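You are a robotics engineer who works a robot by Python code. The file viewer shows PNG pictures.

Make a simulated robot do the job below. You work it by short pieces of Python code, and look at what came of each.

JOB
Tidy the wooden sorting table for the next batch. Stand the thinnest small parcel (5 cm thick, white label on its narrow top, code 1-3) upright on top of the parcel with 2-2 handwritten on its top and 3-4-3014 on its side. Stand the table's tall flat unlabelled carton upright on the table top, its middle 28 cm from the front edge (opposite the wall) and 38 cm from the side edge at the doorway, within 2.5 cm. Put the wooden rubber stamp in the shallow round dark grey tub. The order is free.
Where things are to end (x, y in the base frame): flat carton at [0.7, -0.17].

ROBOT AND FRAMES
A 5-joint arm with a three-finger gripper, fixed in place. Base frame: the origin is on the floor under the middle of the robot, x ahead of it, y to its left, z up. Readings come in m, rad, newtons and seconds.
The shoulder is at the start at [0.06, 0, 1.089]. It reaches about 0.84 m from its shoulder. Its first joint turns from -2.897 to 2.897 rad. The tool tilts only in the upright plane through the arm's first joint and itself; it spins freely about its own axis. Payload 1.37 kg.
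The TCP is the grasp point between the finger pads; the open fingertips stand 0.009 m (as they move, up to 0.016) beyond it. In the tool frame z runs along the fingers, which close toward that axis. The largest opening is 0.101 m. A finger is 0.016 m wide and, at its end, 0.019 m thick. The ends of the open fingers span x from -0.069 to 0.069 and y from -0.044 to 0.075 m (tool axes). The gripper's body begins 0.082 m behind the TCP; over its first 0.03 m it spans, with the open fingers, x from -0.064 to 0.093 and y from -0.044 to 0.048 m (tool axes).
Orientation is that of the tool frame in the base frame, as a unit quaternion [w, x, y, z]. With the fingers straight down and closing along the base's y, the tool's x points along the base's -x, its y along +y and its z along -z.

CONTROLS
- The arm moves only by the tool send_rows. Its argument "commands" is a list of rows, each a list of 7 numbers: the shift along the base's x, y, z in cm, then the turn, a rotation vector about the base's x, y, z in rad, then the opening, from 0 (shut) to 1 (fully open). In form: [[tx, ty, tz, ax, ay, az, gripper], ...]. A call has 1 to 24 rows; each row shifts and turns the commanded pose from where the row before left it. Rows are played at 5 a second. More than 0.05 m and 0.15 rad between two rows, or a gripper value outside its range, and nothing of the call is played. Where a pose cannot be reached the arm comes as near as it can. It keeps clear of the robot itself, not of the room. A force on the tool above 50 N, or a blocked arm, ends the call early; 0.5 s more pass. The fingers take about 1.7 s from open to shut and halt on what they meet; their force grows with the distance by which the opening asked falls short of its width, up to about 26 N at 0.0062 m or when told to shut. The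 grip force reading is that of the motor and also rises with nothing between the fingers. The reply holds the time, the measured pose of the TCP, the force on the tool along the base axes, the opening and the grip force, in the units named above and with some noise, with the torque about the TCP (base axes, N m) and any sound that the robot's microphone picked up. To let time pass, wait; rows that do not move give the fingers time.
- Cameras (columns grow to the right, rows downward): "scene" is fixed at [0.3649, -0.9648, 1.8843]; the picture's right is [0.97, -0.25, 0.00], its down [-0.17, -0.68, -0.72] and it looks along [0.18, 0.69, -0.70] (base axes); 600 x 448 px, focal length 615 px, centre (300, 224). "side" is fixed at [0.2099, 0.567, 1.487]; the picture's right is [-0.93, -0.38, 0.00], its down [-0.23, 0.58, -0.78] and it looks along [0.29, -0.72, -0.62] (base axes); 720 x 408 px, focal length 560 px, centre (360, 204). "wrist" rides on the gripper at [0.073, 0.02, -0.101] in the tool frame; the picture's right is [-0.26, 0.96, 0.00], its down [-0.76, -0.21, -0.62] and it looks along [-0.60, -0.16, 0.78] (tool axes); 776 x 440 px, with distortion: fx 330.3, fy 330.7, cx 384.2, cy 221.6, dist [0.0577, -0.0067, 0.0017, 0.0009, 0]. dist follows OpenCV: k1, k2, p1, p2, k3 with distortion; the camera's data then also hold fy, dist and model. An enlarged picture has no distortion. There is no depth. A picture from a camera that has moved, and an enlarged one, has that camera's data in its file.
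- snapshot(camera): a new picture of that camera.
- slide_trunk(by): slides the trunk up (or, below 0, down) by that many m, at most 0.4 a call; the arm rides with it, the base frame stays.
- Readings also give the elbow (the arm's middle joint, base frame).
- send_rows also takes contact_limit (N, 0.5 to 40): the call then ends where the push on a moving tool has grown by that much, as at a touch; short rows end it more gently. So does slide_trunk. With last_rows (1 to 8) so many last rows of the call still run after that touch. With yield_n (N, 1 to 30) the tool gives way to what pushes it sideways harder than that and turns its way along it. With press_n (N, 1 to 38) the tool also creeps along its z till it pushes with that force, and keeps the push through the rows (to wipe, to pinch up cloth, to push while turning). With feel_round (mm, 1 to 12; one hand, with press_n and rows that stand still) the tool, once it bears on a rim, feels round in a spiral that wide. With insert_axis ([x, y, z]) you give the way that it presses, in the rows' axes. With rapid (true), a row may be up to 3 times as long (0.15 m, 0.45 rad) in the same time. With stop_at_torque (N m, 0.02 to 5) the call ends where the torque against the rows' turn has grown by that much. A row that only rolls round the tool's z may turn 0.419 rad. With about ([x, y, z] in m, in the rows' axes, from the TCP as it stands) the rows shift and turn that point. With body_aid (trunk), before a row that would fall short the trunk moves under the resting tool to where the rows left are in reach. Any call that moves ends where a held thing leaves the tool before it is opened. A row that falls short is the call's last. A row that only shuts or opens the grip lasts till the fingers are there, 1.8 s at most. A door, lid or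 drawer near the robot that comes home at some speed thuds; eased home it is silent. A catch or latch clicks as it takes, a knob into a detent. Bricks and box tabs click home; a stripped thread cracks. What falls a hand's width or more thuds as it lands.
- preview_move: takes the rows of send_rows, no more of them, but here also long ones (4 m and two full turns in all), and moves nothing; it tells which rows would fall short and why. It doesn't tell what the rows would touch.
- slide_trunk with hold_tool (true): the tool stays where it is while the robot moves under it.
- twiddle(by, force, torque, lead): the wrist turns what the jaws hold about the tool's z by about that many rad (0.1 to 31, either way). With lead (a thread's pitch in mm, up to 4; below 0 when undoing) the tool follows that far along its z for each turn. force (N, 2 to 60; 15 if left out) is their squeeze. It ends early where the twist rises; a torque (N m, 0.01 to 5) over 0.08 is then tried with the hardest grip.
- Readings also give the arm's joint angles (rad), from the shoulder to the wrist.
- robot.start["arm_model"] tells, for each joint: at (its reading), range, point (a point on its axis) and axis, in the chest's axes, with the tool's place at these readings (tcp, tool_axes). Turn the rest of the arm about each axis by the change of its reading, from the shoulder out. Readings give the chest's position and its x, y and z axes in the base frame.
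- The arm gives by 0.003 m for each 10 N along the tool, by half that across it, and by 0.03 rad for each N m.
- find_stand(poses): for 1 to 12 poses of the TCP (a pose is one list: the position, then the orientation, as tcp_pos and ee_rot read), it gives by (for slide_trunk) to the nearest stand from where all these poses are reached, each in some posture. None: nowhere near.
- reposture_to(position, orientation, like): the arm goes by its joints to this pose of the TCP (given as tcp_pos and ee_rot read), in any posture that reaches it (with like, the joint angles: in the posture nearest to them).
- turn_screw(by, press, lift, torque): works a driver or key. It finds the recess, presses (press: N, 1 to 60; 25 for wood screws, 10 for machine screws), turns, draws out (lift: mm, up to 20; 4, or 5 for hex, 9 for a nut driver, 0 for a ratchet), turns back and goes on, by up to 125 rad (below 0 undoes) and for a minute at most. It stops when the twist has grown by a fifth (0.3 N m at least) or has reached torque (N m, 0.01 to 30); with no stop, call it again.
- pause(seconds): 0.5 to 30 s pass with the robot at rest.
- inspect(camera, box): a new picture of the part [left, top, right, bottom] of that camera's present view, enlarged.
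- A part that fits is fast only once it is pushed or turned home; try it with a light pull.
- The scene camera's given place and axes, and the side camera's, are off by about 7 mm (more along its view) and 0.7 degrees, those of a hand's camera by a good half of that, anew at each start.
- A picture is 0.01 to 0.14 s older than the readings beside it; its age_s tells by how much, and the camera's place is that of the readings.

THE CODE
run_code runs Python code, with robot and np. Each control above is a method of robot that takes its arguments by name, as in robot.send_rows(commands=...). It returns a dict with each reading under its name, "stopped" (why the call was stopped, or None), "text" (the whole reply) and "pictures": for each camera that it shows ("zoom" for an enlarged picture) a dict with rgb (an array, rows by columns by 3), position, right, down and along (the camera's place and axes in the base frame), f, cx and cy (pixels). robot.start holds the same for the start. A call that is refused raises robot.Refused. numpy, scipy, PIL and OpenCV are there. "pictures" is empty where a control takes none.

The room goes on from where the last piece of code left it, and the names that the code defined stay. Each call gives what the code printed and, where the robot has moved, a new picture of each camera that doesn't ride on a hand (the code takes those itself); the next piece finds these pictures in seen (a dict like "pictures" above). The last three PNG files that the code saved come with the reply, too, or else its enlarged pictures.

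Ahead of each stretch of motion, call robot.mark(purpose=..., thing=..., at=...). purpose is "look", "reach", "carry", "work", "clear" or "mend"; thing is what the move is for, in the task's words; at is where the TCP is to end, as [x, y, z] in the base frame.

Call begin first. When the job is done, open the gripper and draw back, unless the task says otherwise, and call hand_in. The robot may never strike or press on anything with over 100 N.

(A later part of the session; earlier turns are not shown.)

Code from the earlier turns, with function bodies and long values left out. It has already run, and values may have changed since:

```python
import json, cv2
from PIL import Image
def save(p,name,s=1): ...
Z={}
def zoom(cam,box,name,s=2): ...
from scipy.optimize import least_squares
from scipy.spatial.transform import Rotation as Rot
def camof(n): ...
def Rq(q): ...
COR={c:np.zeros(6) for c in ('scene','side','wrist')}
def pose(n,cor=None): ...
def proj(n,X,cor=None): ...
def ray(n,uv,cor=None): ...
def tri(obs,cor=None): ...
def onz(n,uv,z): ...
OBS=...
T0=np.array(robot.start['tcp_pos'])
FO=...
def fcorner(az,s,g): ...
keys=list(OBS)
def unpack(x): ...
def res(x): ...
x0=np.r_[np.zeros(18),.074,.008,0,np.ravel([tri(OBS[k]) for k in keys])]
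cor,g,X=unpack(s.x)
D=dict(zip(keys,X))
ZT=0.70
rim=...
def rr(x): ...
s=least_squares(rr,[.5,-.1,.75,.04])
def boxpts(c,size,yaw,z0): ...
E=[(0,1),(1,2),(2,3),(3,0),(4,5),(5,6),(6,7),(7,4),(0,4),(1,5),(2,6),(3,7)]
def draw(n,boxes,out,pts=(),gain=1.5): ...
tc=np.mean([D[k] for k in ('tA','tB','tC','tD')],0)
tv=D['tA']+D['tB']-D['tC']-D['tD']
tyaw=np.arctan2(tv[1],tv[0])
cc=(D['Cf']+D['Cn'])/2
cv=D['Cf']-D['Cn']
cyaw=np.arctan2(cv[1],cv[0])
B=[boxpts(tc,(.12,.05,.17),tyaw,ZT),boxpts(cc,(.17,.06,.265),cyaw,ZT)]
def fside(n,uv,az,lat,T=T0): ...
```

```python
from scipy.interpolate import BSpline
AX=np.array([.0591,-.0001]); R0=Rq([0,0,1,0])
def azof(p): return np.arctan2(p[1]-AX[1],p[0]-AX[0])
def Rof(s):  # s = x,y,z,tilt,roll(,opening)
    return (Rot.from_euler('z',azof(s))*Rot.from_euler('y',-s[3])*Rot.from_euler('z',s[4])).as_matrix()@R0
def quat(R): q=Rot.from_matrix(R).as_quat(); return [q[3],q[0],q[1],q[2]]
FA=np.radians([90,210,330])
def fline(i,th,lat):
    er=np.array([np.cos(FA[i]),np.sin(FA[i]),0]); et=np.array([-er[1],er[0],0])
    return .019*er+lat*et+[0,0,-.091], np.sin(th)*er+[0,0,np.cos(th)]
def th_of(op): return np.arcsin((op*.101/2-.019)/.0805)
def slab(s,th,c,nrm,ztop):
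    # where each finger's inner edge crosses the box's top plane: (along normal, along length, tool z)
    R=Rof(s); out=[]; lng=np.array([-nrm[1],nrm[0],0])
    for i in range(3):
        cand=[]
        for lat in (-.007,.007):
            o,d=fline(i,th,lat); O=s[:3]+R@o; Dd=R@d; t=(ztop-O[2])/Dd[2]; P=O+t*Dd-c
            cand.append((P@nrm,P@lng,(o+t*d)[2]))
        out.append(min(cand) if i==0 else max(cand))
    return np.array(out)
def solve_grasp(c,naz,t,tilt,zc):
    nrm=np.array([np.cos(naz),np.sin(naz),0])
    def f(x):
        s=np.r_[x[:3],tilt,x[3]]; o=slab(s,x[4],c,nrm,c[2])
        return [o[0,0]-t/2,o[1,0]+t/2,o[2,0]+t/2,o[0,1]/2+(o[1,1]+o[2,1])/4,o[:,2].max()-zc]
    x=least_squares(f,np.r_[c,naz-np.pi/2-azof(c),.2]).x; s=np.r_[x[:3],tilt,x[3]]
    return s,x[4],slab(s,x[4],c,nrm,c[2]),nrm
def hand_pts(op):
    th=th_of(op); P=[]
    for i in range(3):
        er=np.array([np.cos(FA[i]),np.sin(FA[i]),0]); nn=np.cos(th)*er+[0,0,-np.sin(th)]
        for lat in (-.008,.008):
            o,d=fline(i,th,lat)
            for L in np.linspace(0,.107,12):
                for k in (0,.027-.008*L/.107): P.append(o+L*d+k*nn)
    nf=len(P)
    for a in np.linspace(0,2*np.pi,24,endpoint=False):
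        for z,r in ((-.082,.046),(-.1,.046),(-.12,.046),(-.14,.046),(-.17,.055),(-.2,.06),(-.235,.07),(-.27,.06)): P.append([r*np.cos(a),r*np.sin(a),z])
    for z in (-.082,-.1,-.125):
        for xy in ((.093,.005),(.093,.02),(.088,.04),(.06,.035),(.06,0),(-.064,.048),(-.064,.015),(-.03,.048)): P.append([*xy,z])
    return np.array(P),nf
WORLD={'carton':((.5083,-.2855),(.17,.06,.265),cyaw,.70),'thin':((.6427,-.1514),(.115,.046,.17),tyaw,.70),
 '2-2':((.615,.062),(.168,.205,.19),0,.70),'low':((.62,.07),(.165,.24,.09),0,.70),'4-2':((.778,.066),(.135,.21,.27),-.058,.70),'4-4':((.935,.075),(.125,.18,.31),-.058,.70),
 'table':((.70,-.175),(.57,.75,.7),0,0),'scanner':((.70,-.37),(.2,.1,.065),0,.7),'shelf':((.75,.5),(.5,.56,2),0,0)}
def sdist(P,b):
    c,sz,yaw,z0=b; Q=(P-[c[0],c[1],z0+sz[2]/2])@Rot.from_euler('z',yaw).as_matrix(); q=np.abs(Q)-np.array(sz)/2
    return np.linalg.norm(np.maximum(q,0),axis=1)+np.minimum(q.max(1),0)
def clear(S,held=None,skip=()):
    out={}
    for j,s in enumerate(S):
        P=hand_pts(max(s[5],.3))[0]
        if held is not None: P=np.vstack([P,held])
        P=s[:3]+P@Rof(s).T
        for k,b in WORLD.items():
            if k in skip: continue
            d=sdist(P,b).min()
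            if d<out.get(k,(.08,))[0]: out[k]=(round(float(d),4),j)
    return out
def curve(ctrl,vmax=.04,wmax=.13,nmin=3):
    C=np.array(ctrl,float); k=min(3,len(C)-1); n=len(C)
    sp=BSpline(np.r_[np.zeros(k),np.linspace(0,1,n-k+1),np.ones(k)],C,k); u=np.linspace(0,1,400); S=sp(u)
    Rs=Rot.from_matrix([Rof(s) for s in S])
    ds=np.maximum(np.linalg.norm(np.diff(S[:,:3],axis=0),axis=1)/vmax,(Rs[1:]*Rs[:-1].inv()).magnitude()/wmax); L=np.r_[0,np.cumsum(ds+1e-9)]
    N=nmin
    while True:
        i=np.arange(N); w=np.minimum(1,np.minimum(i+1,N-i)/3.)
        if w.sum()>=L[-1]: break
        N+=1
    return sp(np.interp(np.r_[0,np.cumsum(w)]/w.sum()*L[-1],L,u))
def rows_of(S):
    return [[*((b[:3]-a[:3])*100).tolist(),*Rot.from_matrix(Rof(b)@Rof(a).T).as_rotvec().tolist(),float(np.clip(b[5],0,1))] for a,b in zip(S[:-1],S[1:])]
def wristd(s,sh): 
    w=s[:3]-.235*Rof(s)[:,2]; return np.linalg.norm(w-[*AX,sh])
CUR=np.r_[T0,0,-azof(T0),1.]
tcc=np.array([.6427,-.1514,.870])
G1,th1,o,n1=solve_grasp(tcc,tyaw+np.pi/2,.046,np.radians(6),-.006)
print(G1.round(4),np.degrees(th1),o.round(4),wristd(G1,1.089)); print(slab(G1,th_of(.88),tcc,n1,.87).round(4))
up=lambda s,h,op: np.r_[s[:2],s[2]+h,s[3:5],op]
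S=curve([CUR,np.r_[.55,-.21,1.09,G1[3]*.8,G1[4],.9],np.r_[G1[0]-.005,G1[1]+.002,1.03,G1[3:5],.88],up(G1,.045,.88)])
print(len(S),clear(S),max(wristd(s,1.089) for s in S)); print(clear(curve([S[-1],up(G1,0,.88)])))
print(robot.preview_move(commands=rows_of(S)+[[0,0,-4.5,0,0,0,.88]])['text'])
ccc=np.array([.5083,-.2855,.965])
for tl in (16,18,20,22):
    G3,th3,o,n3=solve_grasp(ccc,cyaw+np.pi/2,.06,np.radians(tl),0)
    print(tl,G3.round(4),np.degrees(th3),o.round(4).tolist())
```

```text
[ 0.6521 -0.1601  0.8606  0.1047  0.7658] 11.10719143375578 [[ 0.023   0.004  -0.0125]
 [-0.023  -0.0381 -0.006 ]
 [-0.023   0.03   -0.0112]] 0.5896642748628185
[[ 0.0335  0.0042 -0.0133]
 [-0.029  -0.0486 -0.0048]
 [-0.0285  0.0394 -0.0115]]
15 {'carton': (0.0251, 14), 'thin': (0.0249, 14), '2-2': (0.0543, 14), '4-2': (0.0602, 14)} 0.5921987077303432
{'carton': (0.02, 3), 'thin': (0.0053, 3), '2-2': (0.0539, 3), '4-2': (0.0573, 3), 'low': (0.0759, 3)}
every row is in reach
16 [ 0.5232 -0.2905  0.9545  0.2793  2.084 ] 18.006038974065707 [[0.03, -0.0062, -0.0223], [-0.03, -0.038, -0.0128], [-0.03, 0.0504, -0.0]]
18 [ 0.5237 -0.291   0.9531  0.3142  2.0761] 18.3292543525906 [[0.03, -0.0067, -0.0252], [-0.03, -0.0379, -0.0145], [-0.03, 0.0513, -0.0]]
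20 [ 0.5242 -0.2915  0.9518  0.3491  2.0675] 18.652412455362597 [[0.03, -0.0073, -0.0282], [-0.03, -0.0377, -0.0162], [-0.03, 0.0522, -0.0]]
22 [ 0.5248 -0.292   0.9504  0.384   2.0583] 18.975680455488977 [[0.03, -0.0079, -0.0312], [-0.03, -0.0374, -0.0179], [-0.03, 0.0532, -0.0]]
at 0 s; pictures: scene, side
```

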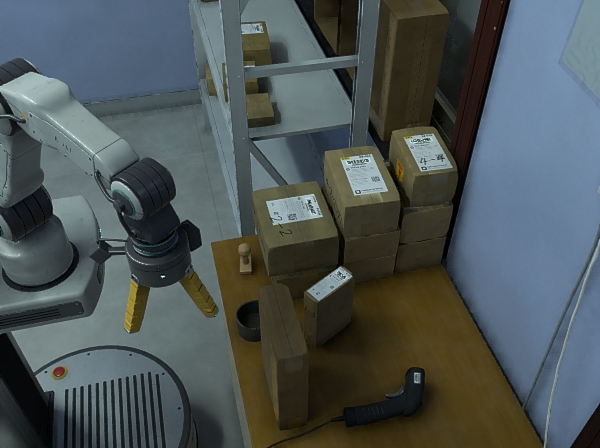

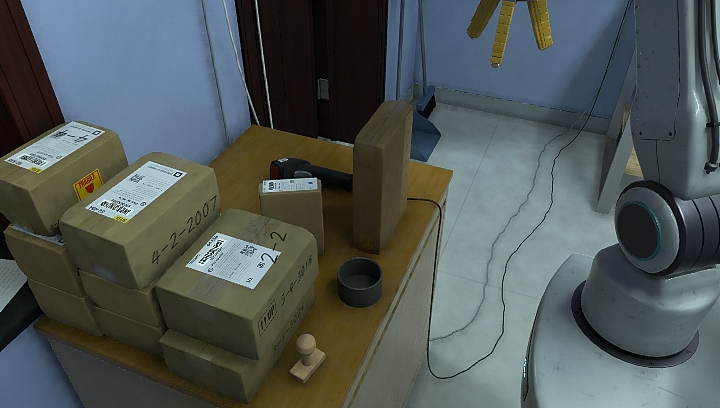

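```python
G1,th1,o,n1=solve_grasp(tcc,tyaw+np.pi/2,.046,np.radians(7.5),-.005)
S=curve([CUR,np.r_[.55,-.21,1.09,G1[3]*.8,G1[4],.9],np.r_[G1[0]-.003,G1[1]+.002,1.03,G1[3:5],.88],up(G1,.045,.88)])
print(G1,clear(S),clear(curve([S[-1],up(G1,0,.88)])))
LAST=robot.start
def go(S,**kw):
    global CUR,LAST
    rows=rows_of(S)
    for i in range(0,len(rows),24):
        r=robot.send_rows(commands=rows[i:i+24],**kw)
        if r['stopped']: break
    CUR=np.array(S[-1],float); LAST=r
    print(r['text']); print('pos err',(np.array(r['tcp_pos'])-CUR[:3]).round(4),'rot err',Rot.from_matrix(Rq(r['ee_rot'])@Rof(CUR).T).as_rotvec().round(4))
    return r
robot.mark(purpose='reach',thing='thinnest small parcel 1-3',at=G1[:3].round(4).tolist())
r=go(S)
def full(cam,name): return zoom(cam,{'wrist':[0,0,776,440],'scene':[0,0,600,448],'side':[0,0,720,408]}[cam],name)
full('wrist','w7'); zoom('scene',[260,210,420,330],'s8'); zoom('side',[200,100,400,214],'d6')
def inner_pts(s,th):
    return [s[:3]+Rof(s)@(fline(i,th,lat)[0]+L*fline(i,th,lat)[1]) for i in range(3) for lat in (-.007,.007) for L in np.arange(0,.101,.01)]
BT=[boxpts(*WORLD['thin'])]
for n,o_ in (('w7','o1.png'),('s8','o2.png'),('d6','o3.png')): draw(n,BT,o_,inner_pts(CUR,th_of(.88))+[D[k] for k in ('tA','tB','tC','tD')],gain=1.2)
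```

```text
[ 0.65229086 -0.16012433  0.86071748  0.13089969  0.76916326] {'carton': (0.0232, 14), 'thin': (0.0247, 14), '2-2': (0.0543, 14), '4-2': (0.0607, 14)} {'carton': (0.0181, 3), 'thin': (0.0056, 3), '2-2': (0.054, 1), '4-2': (0.0578, 3), 'low': (0.0752, 3)}
clock: 3.5
tcp_pos: [0.6516, -0.1591, 0.9034]
ee_rot: [0.057, -0.25, 0.966, -0.033]
wrist_force: [-0.1, 0.5, -0.4]
moment: [-0.01, -0.01, -0.01]
width: 0.0883
grip_force: 1.3
joint angles: [0.264, 1.143, 0.0, 0.784, 0.0, 1.082, -0.77]
elbow: [0.3724, -0.0817, 1.197]
joints allow a turn about the tool's z of: [3.665, -2.094]
trunk travel left (down, up): [-0.488, 0.102]
chest position: [0.0016, 0.0007, 1.0888]
chest axes: [[1.0, 0.0, -0.0005], [0.0, 1.0, -0.0002], [0.0005, 0.0002, 1.0]]
pos err [-0.0007  0.001  -0.0023] rot err [-0.0014 -0.0006  0.0007]
w7 (443, 776, 3) 340.3 385.5 223.4
s8 (448, 600, 3) 2297.6 150.7 52.3
d6 (408, 720, 3) 2005.9 574.7 372.2
at 4 s; pictures: scene, side, o1.png, o2.png, o3.png
```

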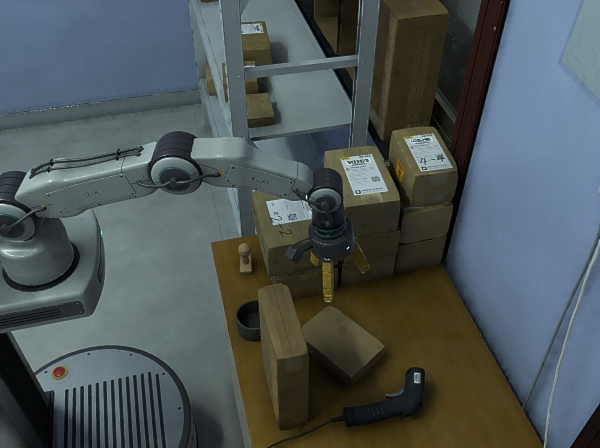

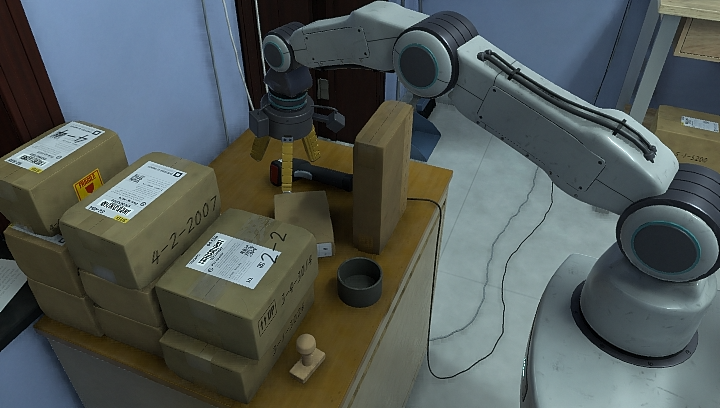

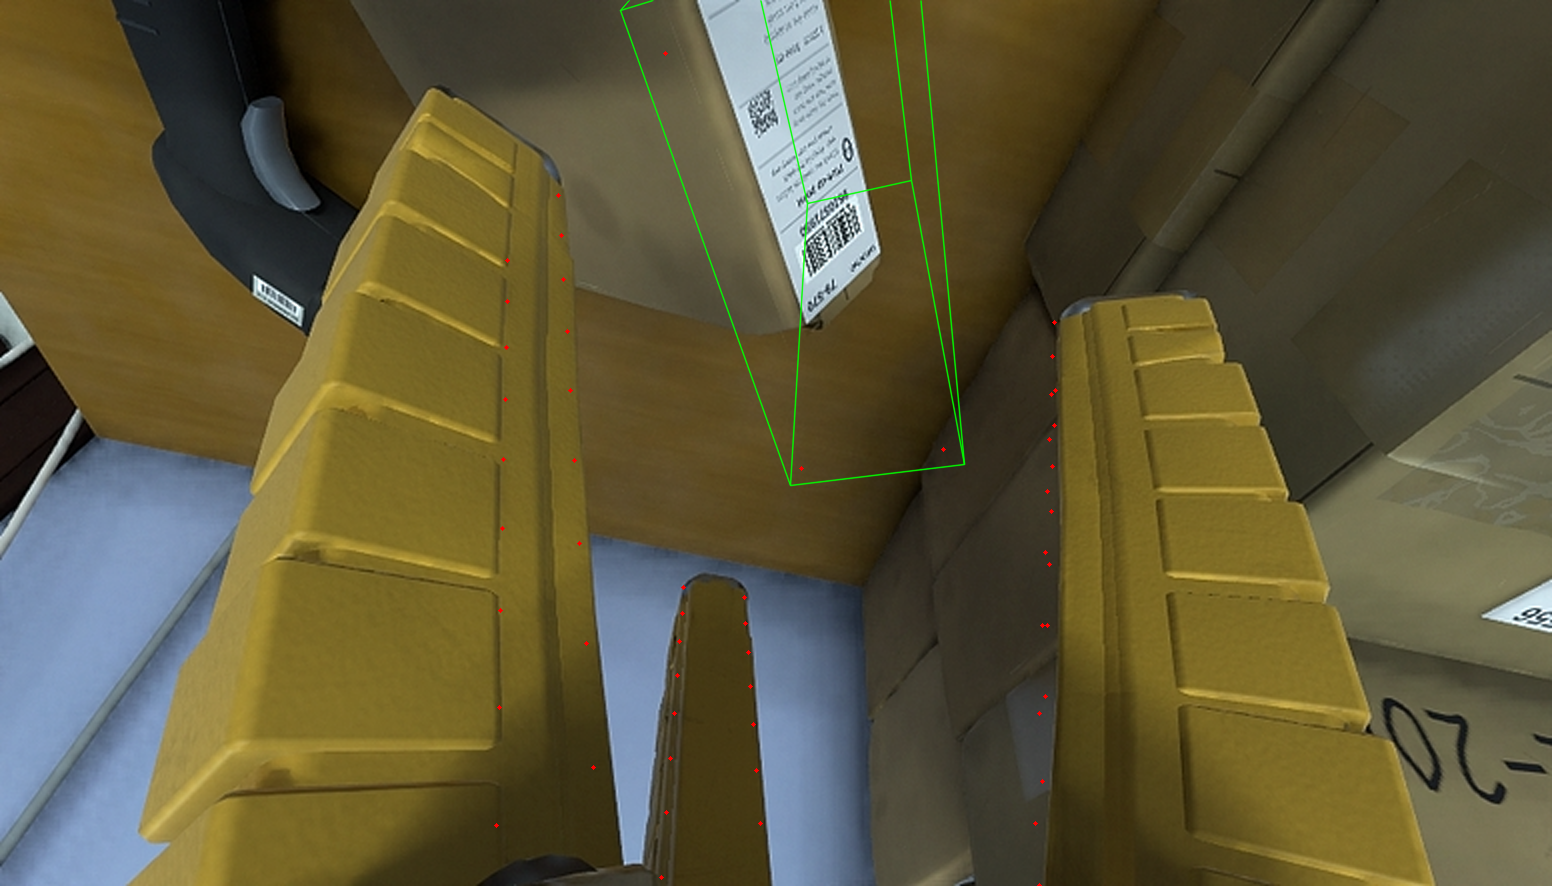

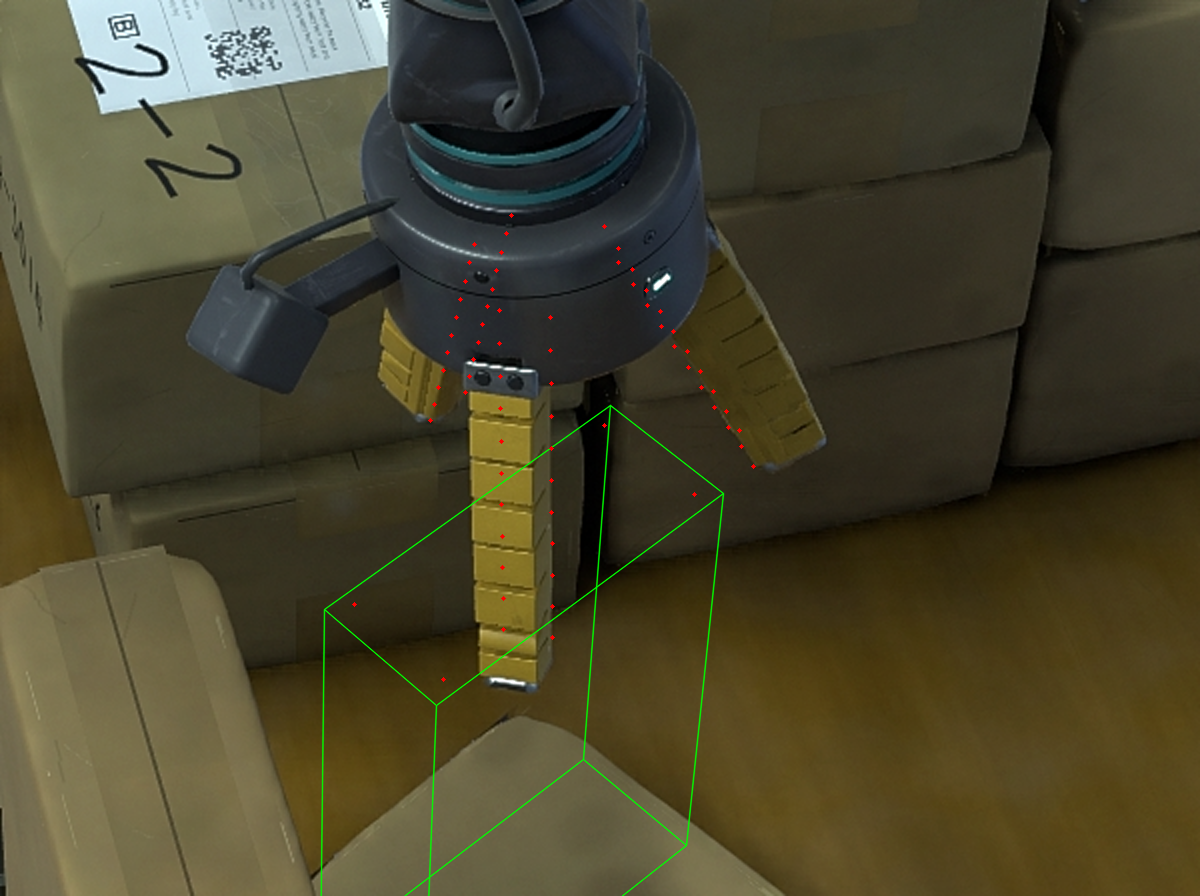

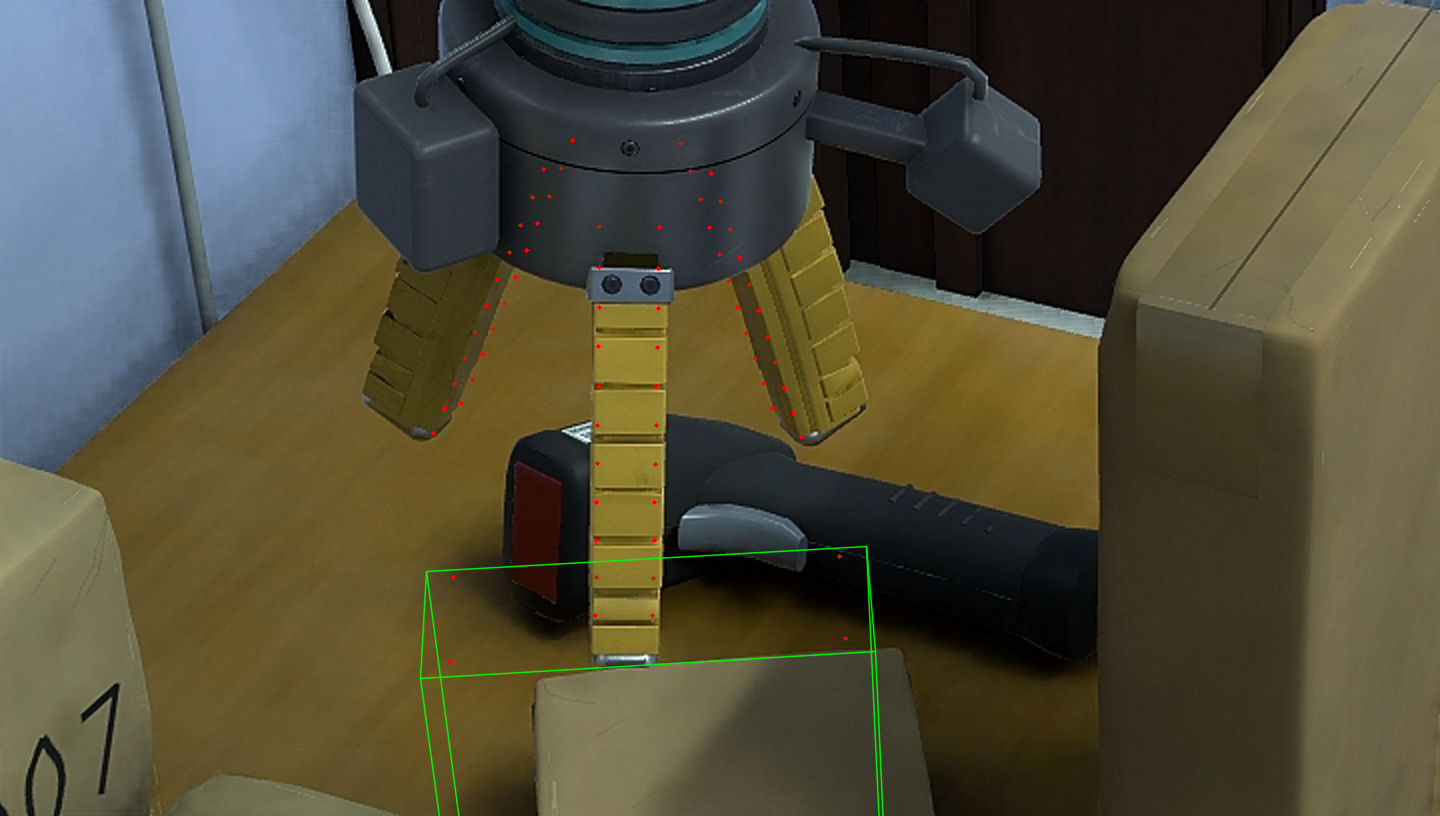

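```python
zoom('scene',[270,280,430,400],'s9'); zoom('side',[230,170,410,272],'d7'); zoom('wrist',[140,0,540,226],'w8')
```

```text
s9 (448, 600, 3) 2297.6 113.3 -209.1
d7 (408, 720, 3) 2241.9 520.0 136.0
w8 (443, 776, 3) 654.4 471.4 430.2
at 4 s; pictures: s9.png, d7.png, w8.png
```

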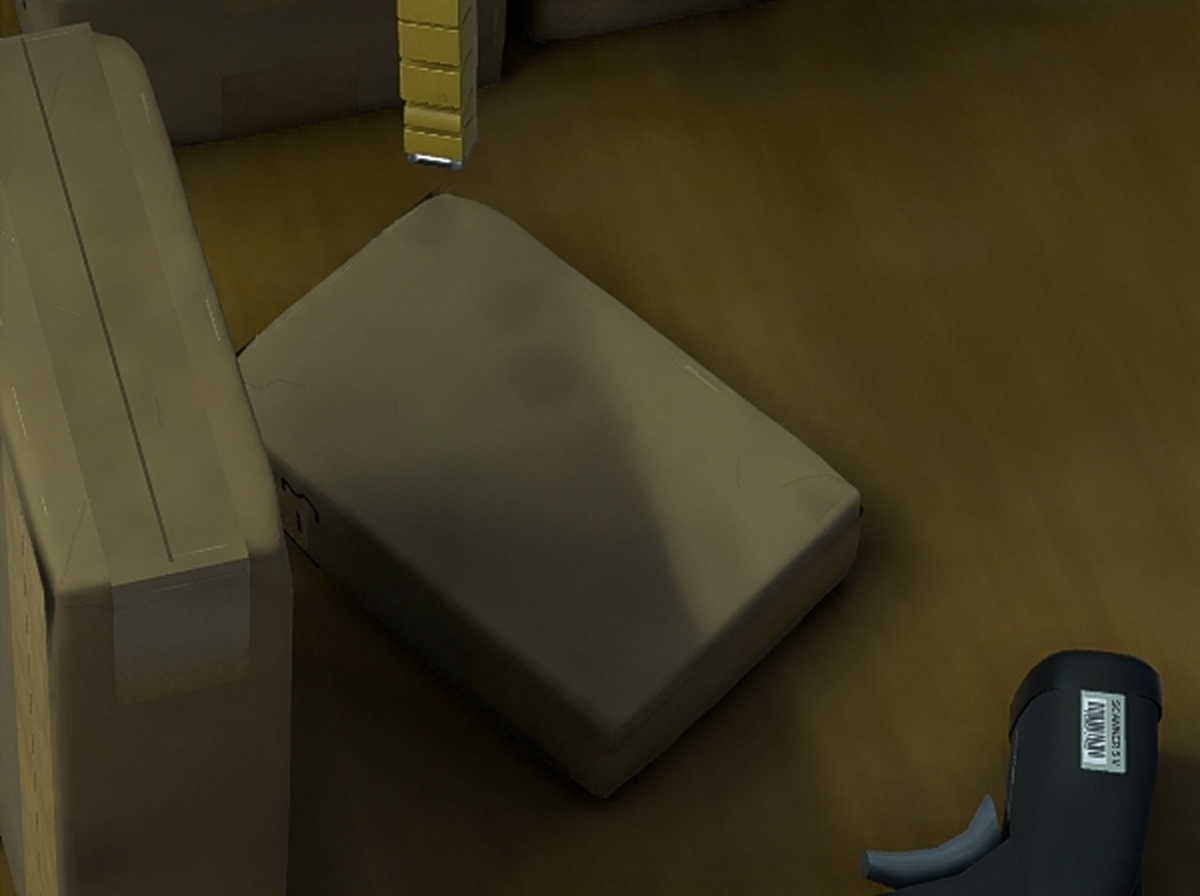

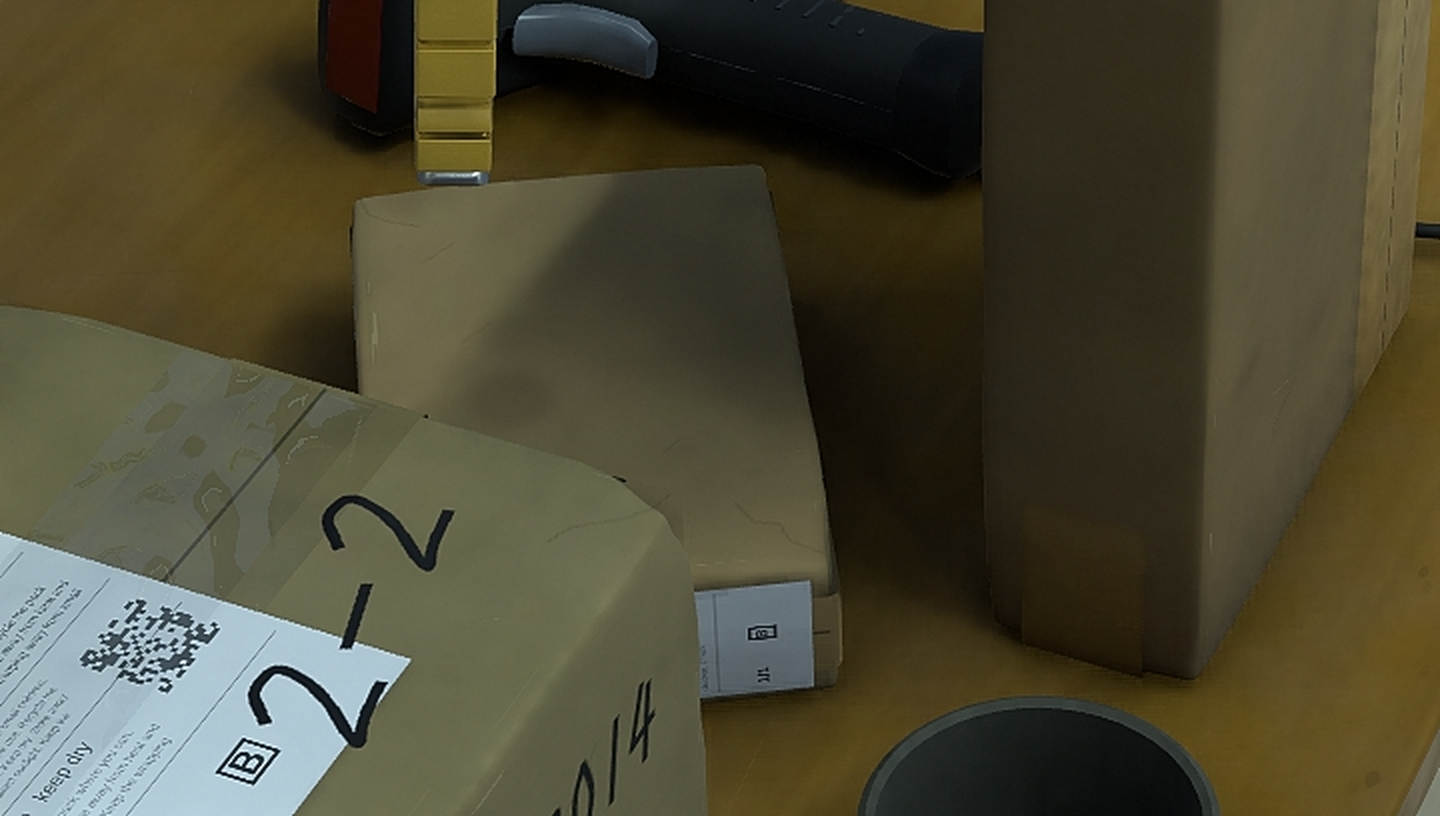

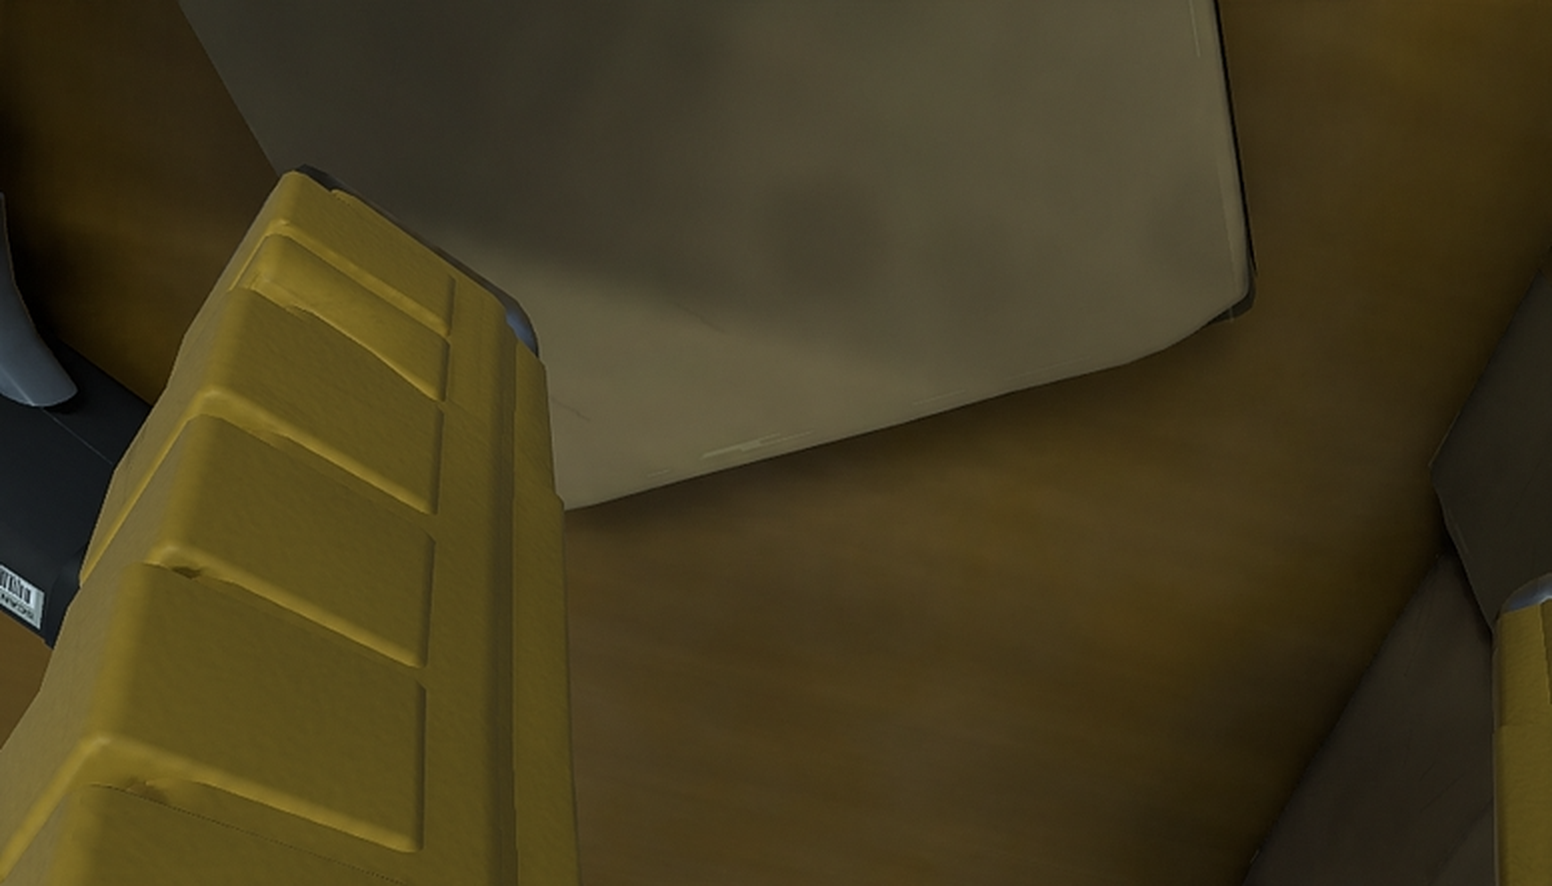

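```python
for o in ({'s9':(858,492),'d7':(356,202)},{'s9':(612,735),'d7':(763,168)},{'s9':(540,375),'d7':(505,392),'w8':(825,235)},{'s9':(702,376),'d7':(374,324),'w8':(735,449)},{'s9':(445,195),'w8':(1248,295)}):
    X=tri(o); print(X.round(4),{n:(proj(n,X)-uv).round(1).tolist() for n,uv in o.items()})
print(onz('d7',(810,581),.7415),onz('d7',(814,687),.7045),onz('s9',(603,800),.70),onz('s9',(852,573),.70))
print('scanner',onz('s9',(1103,731),D['scan'][2])-D['scan'],'carton',onz('s9',(172,561),.965)-D['Cn'],onz('s9',(25,40),.965)-D['Cf'])
b=boxpts((.640,-.218),(.17,.115,.046),np.radians(119),.70)
draw('s9',[b],'o1.png');draw('d7',[b],'o2.png');draw('w8',[b],'o3.png')
```

```text
[ 0.7431 -0.2515  0.7449] {'s9': [-0.1, 0.1], 'd7': [-0.2, -0.1]}
[ 0.6487 -0.3102  0.7428] {'s9': [-0.0, 0.0], 'd7': [-0.1, -0.0]}
[ 0.664  -0.1905  0.7491] {'s9': [0.4, -2.6], 'd7': [6.0, 4.7], 'w8': [-4.9, 8.1]}
[ 0.7102 -0.2022  0.7482] {'s9': [-2.8, -1.8], 'd7': [-0.1, 4.6], 'w8': [-7.8, 4.1]}
[ 0.6579 -0.1095  0.7355] {'s9': [-1.1, 0.7], 'w8': [-0.4, 2.4]}
[ 0.56811205 -0.16399224  0.7415    ] [ 0.56841011 -0.16473524  0.7045    ] [ 0.65021432 -0.30564898  0.7       ] [ 0.74635107 -0.25055472  0.7       ]
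scanner [3.13036997e-05 4.20743586e-04 0.00000000e+00] carton [ 4.78293952e-05 -3.41922003e-04  1.90239705e-04] [ 1.28457618e-04 -2.23373168e-04 -1.37877674e-05]
at 4 s; pictures: o1.png, o2.png, o3.png
```

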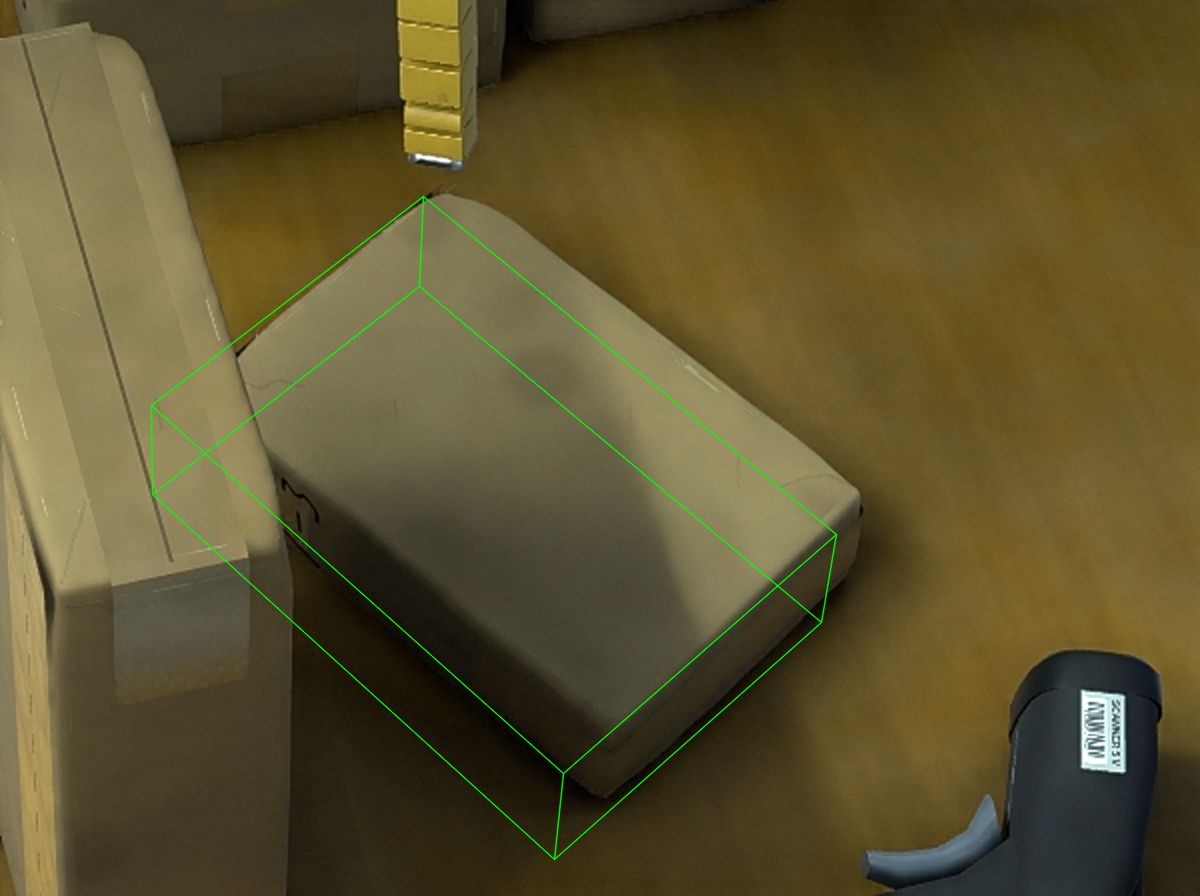

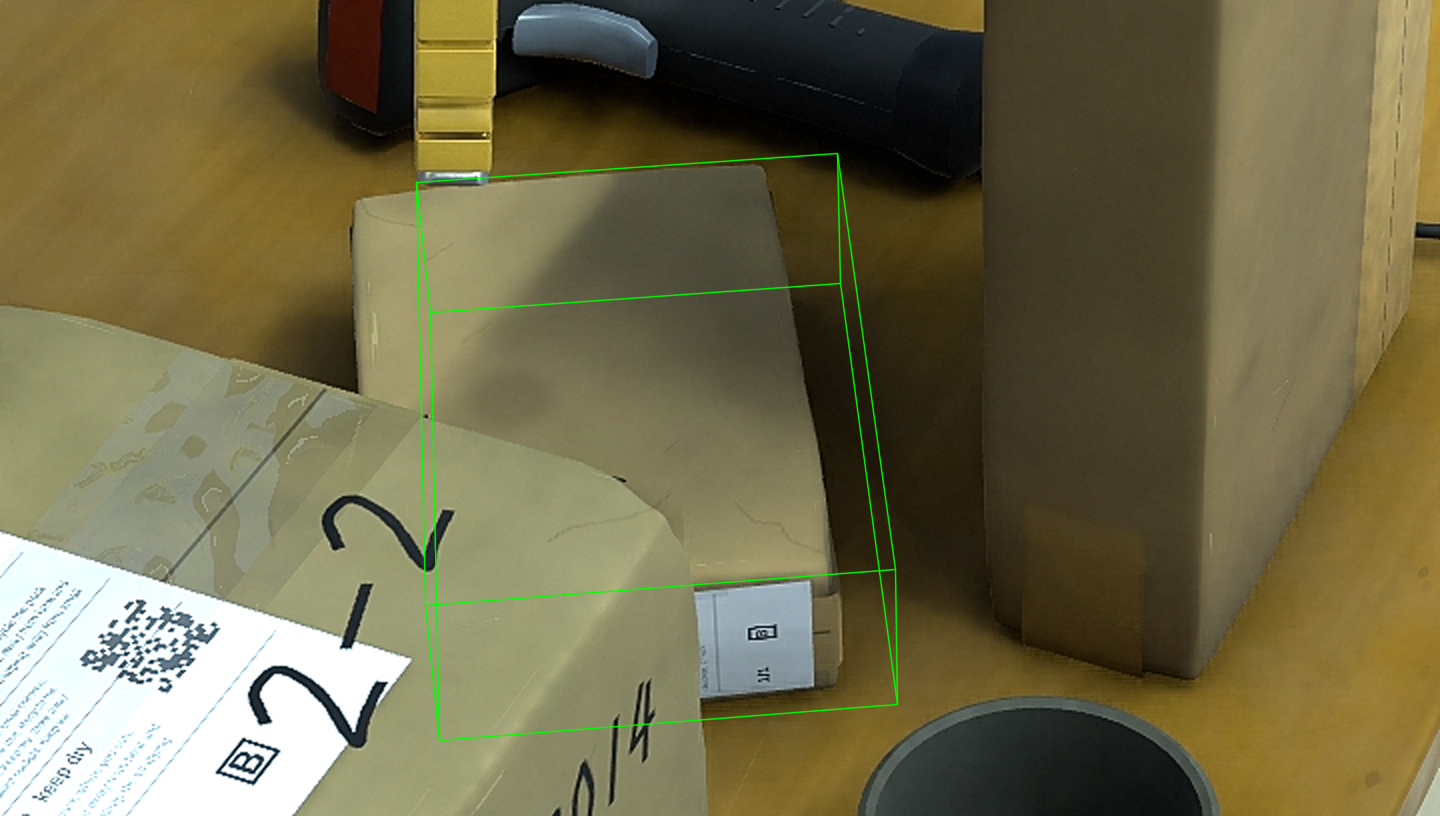

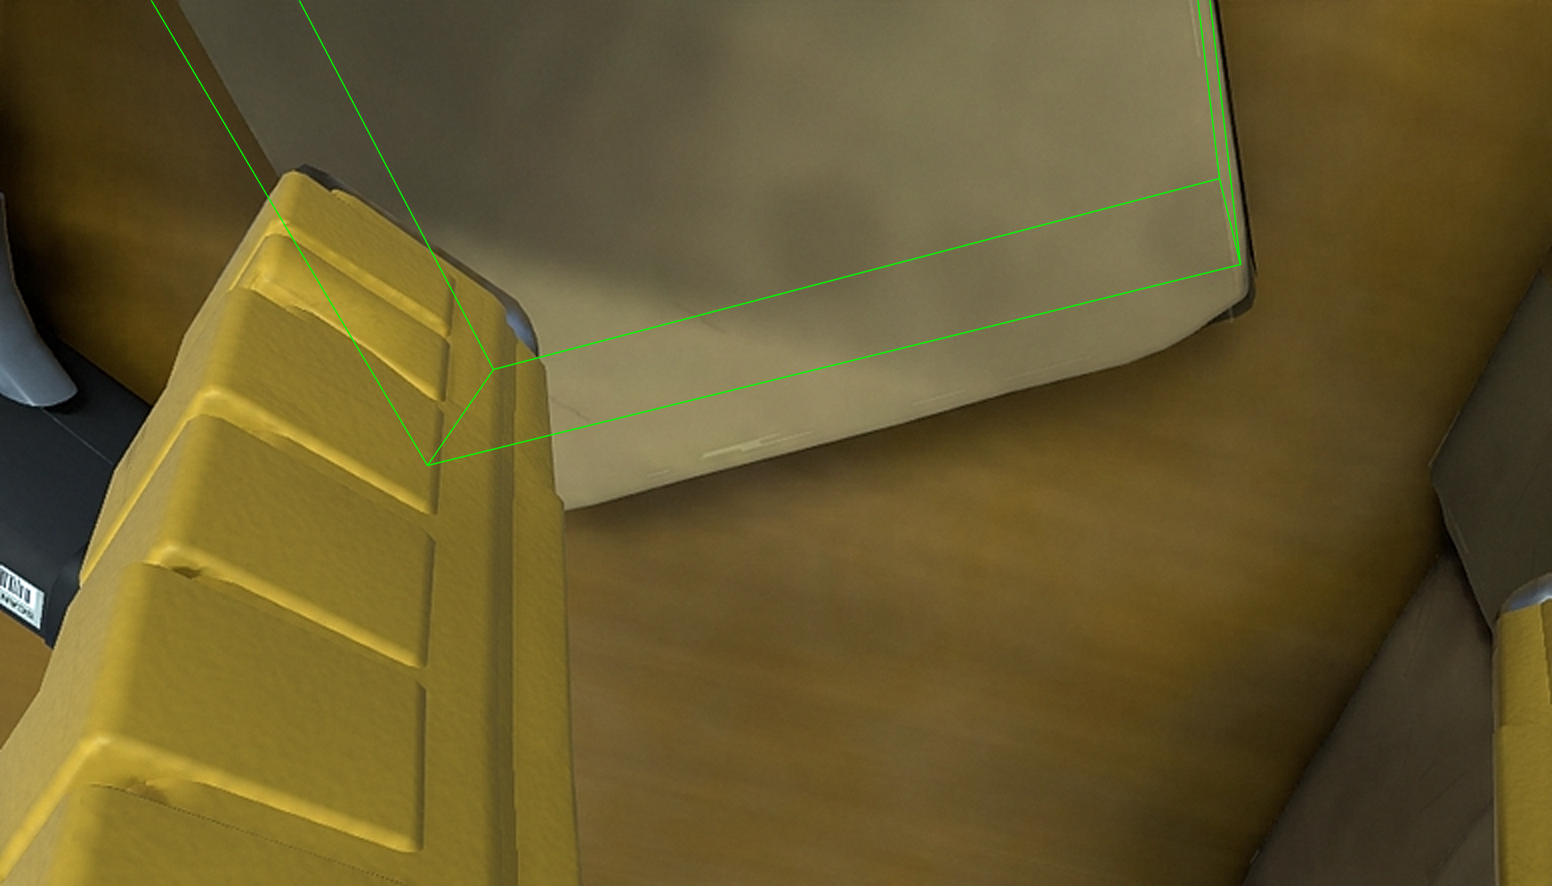

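```python
def st(rad,az,z,tilt,roll,op=1.): return np.r_[AX+rad*np.array([np.cos(az),np.sin(az)]),z,tilt,roll,op]
def pl(s): return [*map(float,s[:3]),*map(float,quat(Rof(s)))]
r=robot.find_stand(poses=[pl(st(.404,np.radians(-36),.715,np.radians(80),np.pi/2))]); print(r.keys(),r['text'])
for rad in (.39,.41,.43):
    for tl in (90,85,80,75,70,65,60):
        s=st(rad,np.radians(-36),.712,np.radians(tl),np.pi/2)
        r=robot.find_stand(poses=[pl(s)]); print(rad,tl,r['text'][:150].replace('\n',' | '))
zoom('scene',[0,150,330,448],'s10'); zoom('side',[380,130,720,408],'d8')
```

```text
dict_keys(['stopped', 'text', 'by', 'pictures']) by: 0.1
0.39 90 by: None
0.39 85 by: None
0.39 80 by: None
0.39 75 by: 0.1
0.39 70 by: 0.0
0.39 65 by: 0.0
0.39 60 by: 0.1
0.41 90 by: None
0.41 85 by: None
0.41 80 by: 0.1
0.41 75 by: 0.0
0.41 70 by: 0.0
0.41 65 by: 0.0
0.41 60 by: 0.0
0.43 90 by: None
0.43 85 by: None
0.43 80 by: 0.1
0.43 75 by: 0.0
0.43 70 by: 0.0
0.43 65 by: 0.0
0.43 60 by: 0.0
s10 (448, 600, 3) 925.2 451.0 111.2
d8 (408, 720, 3) 822.6 191.7 108.6
at 4 s; pictures: scene, side, s10.png, d8.png
```

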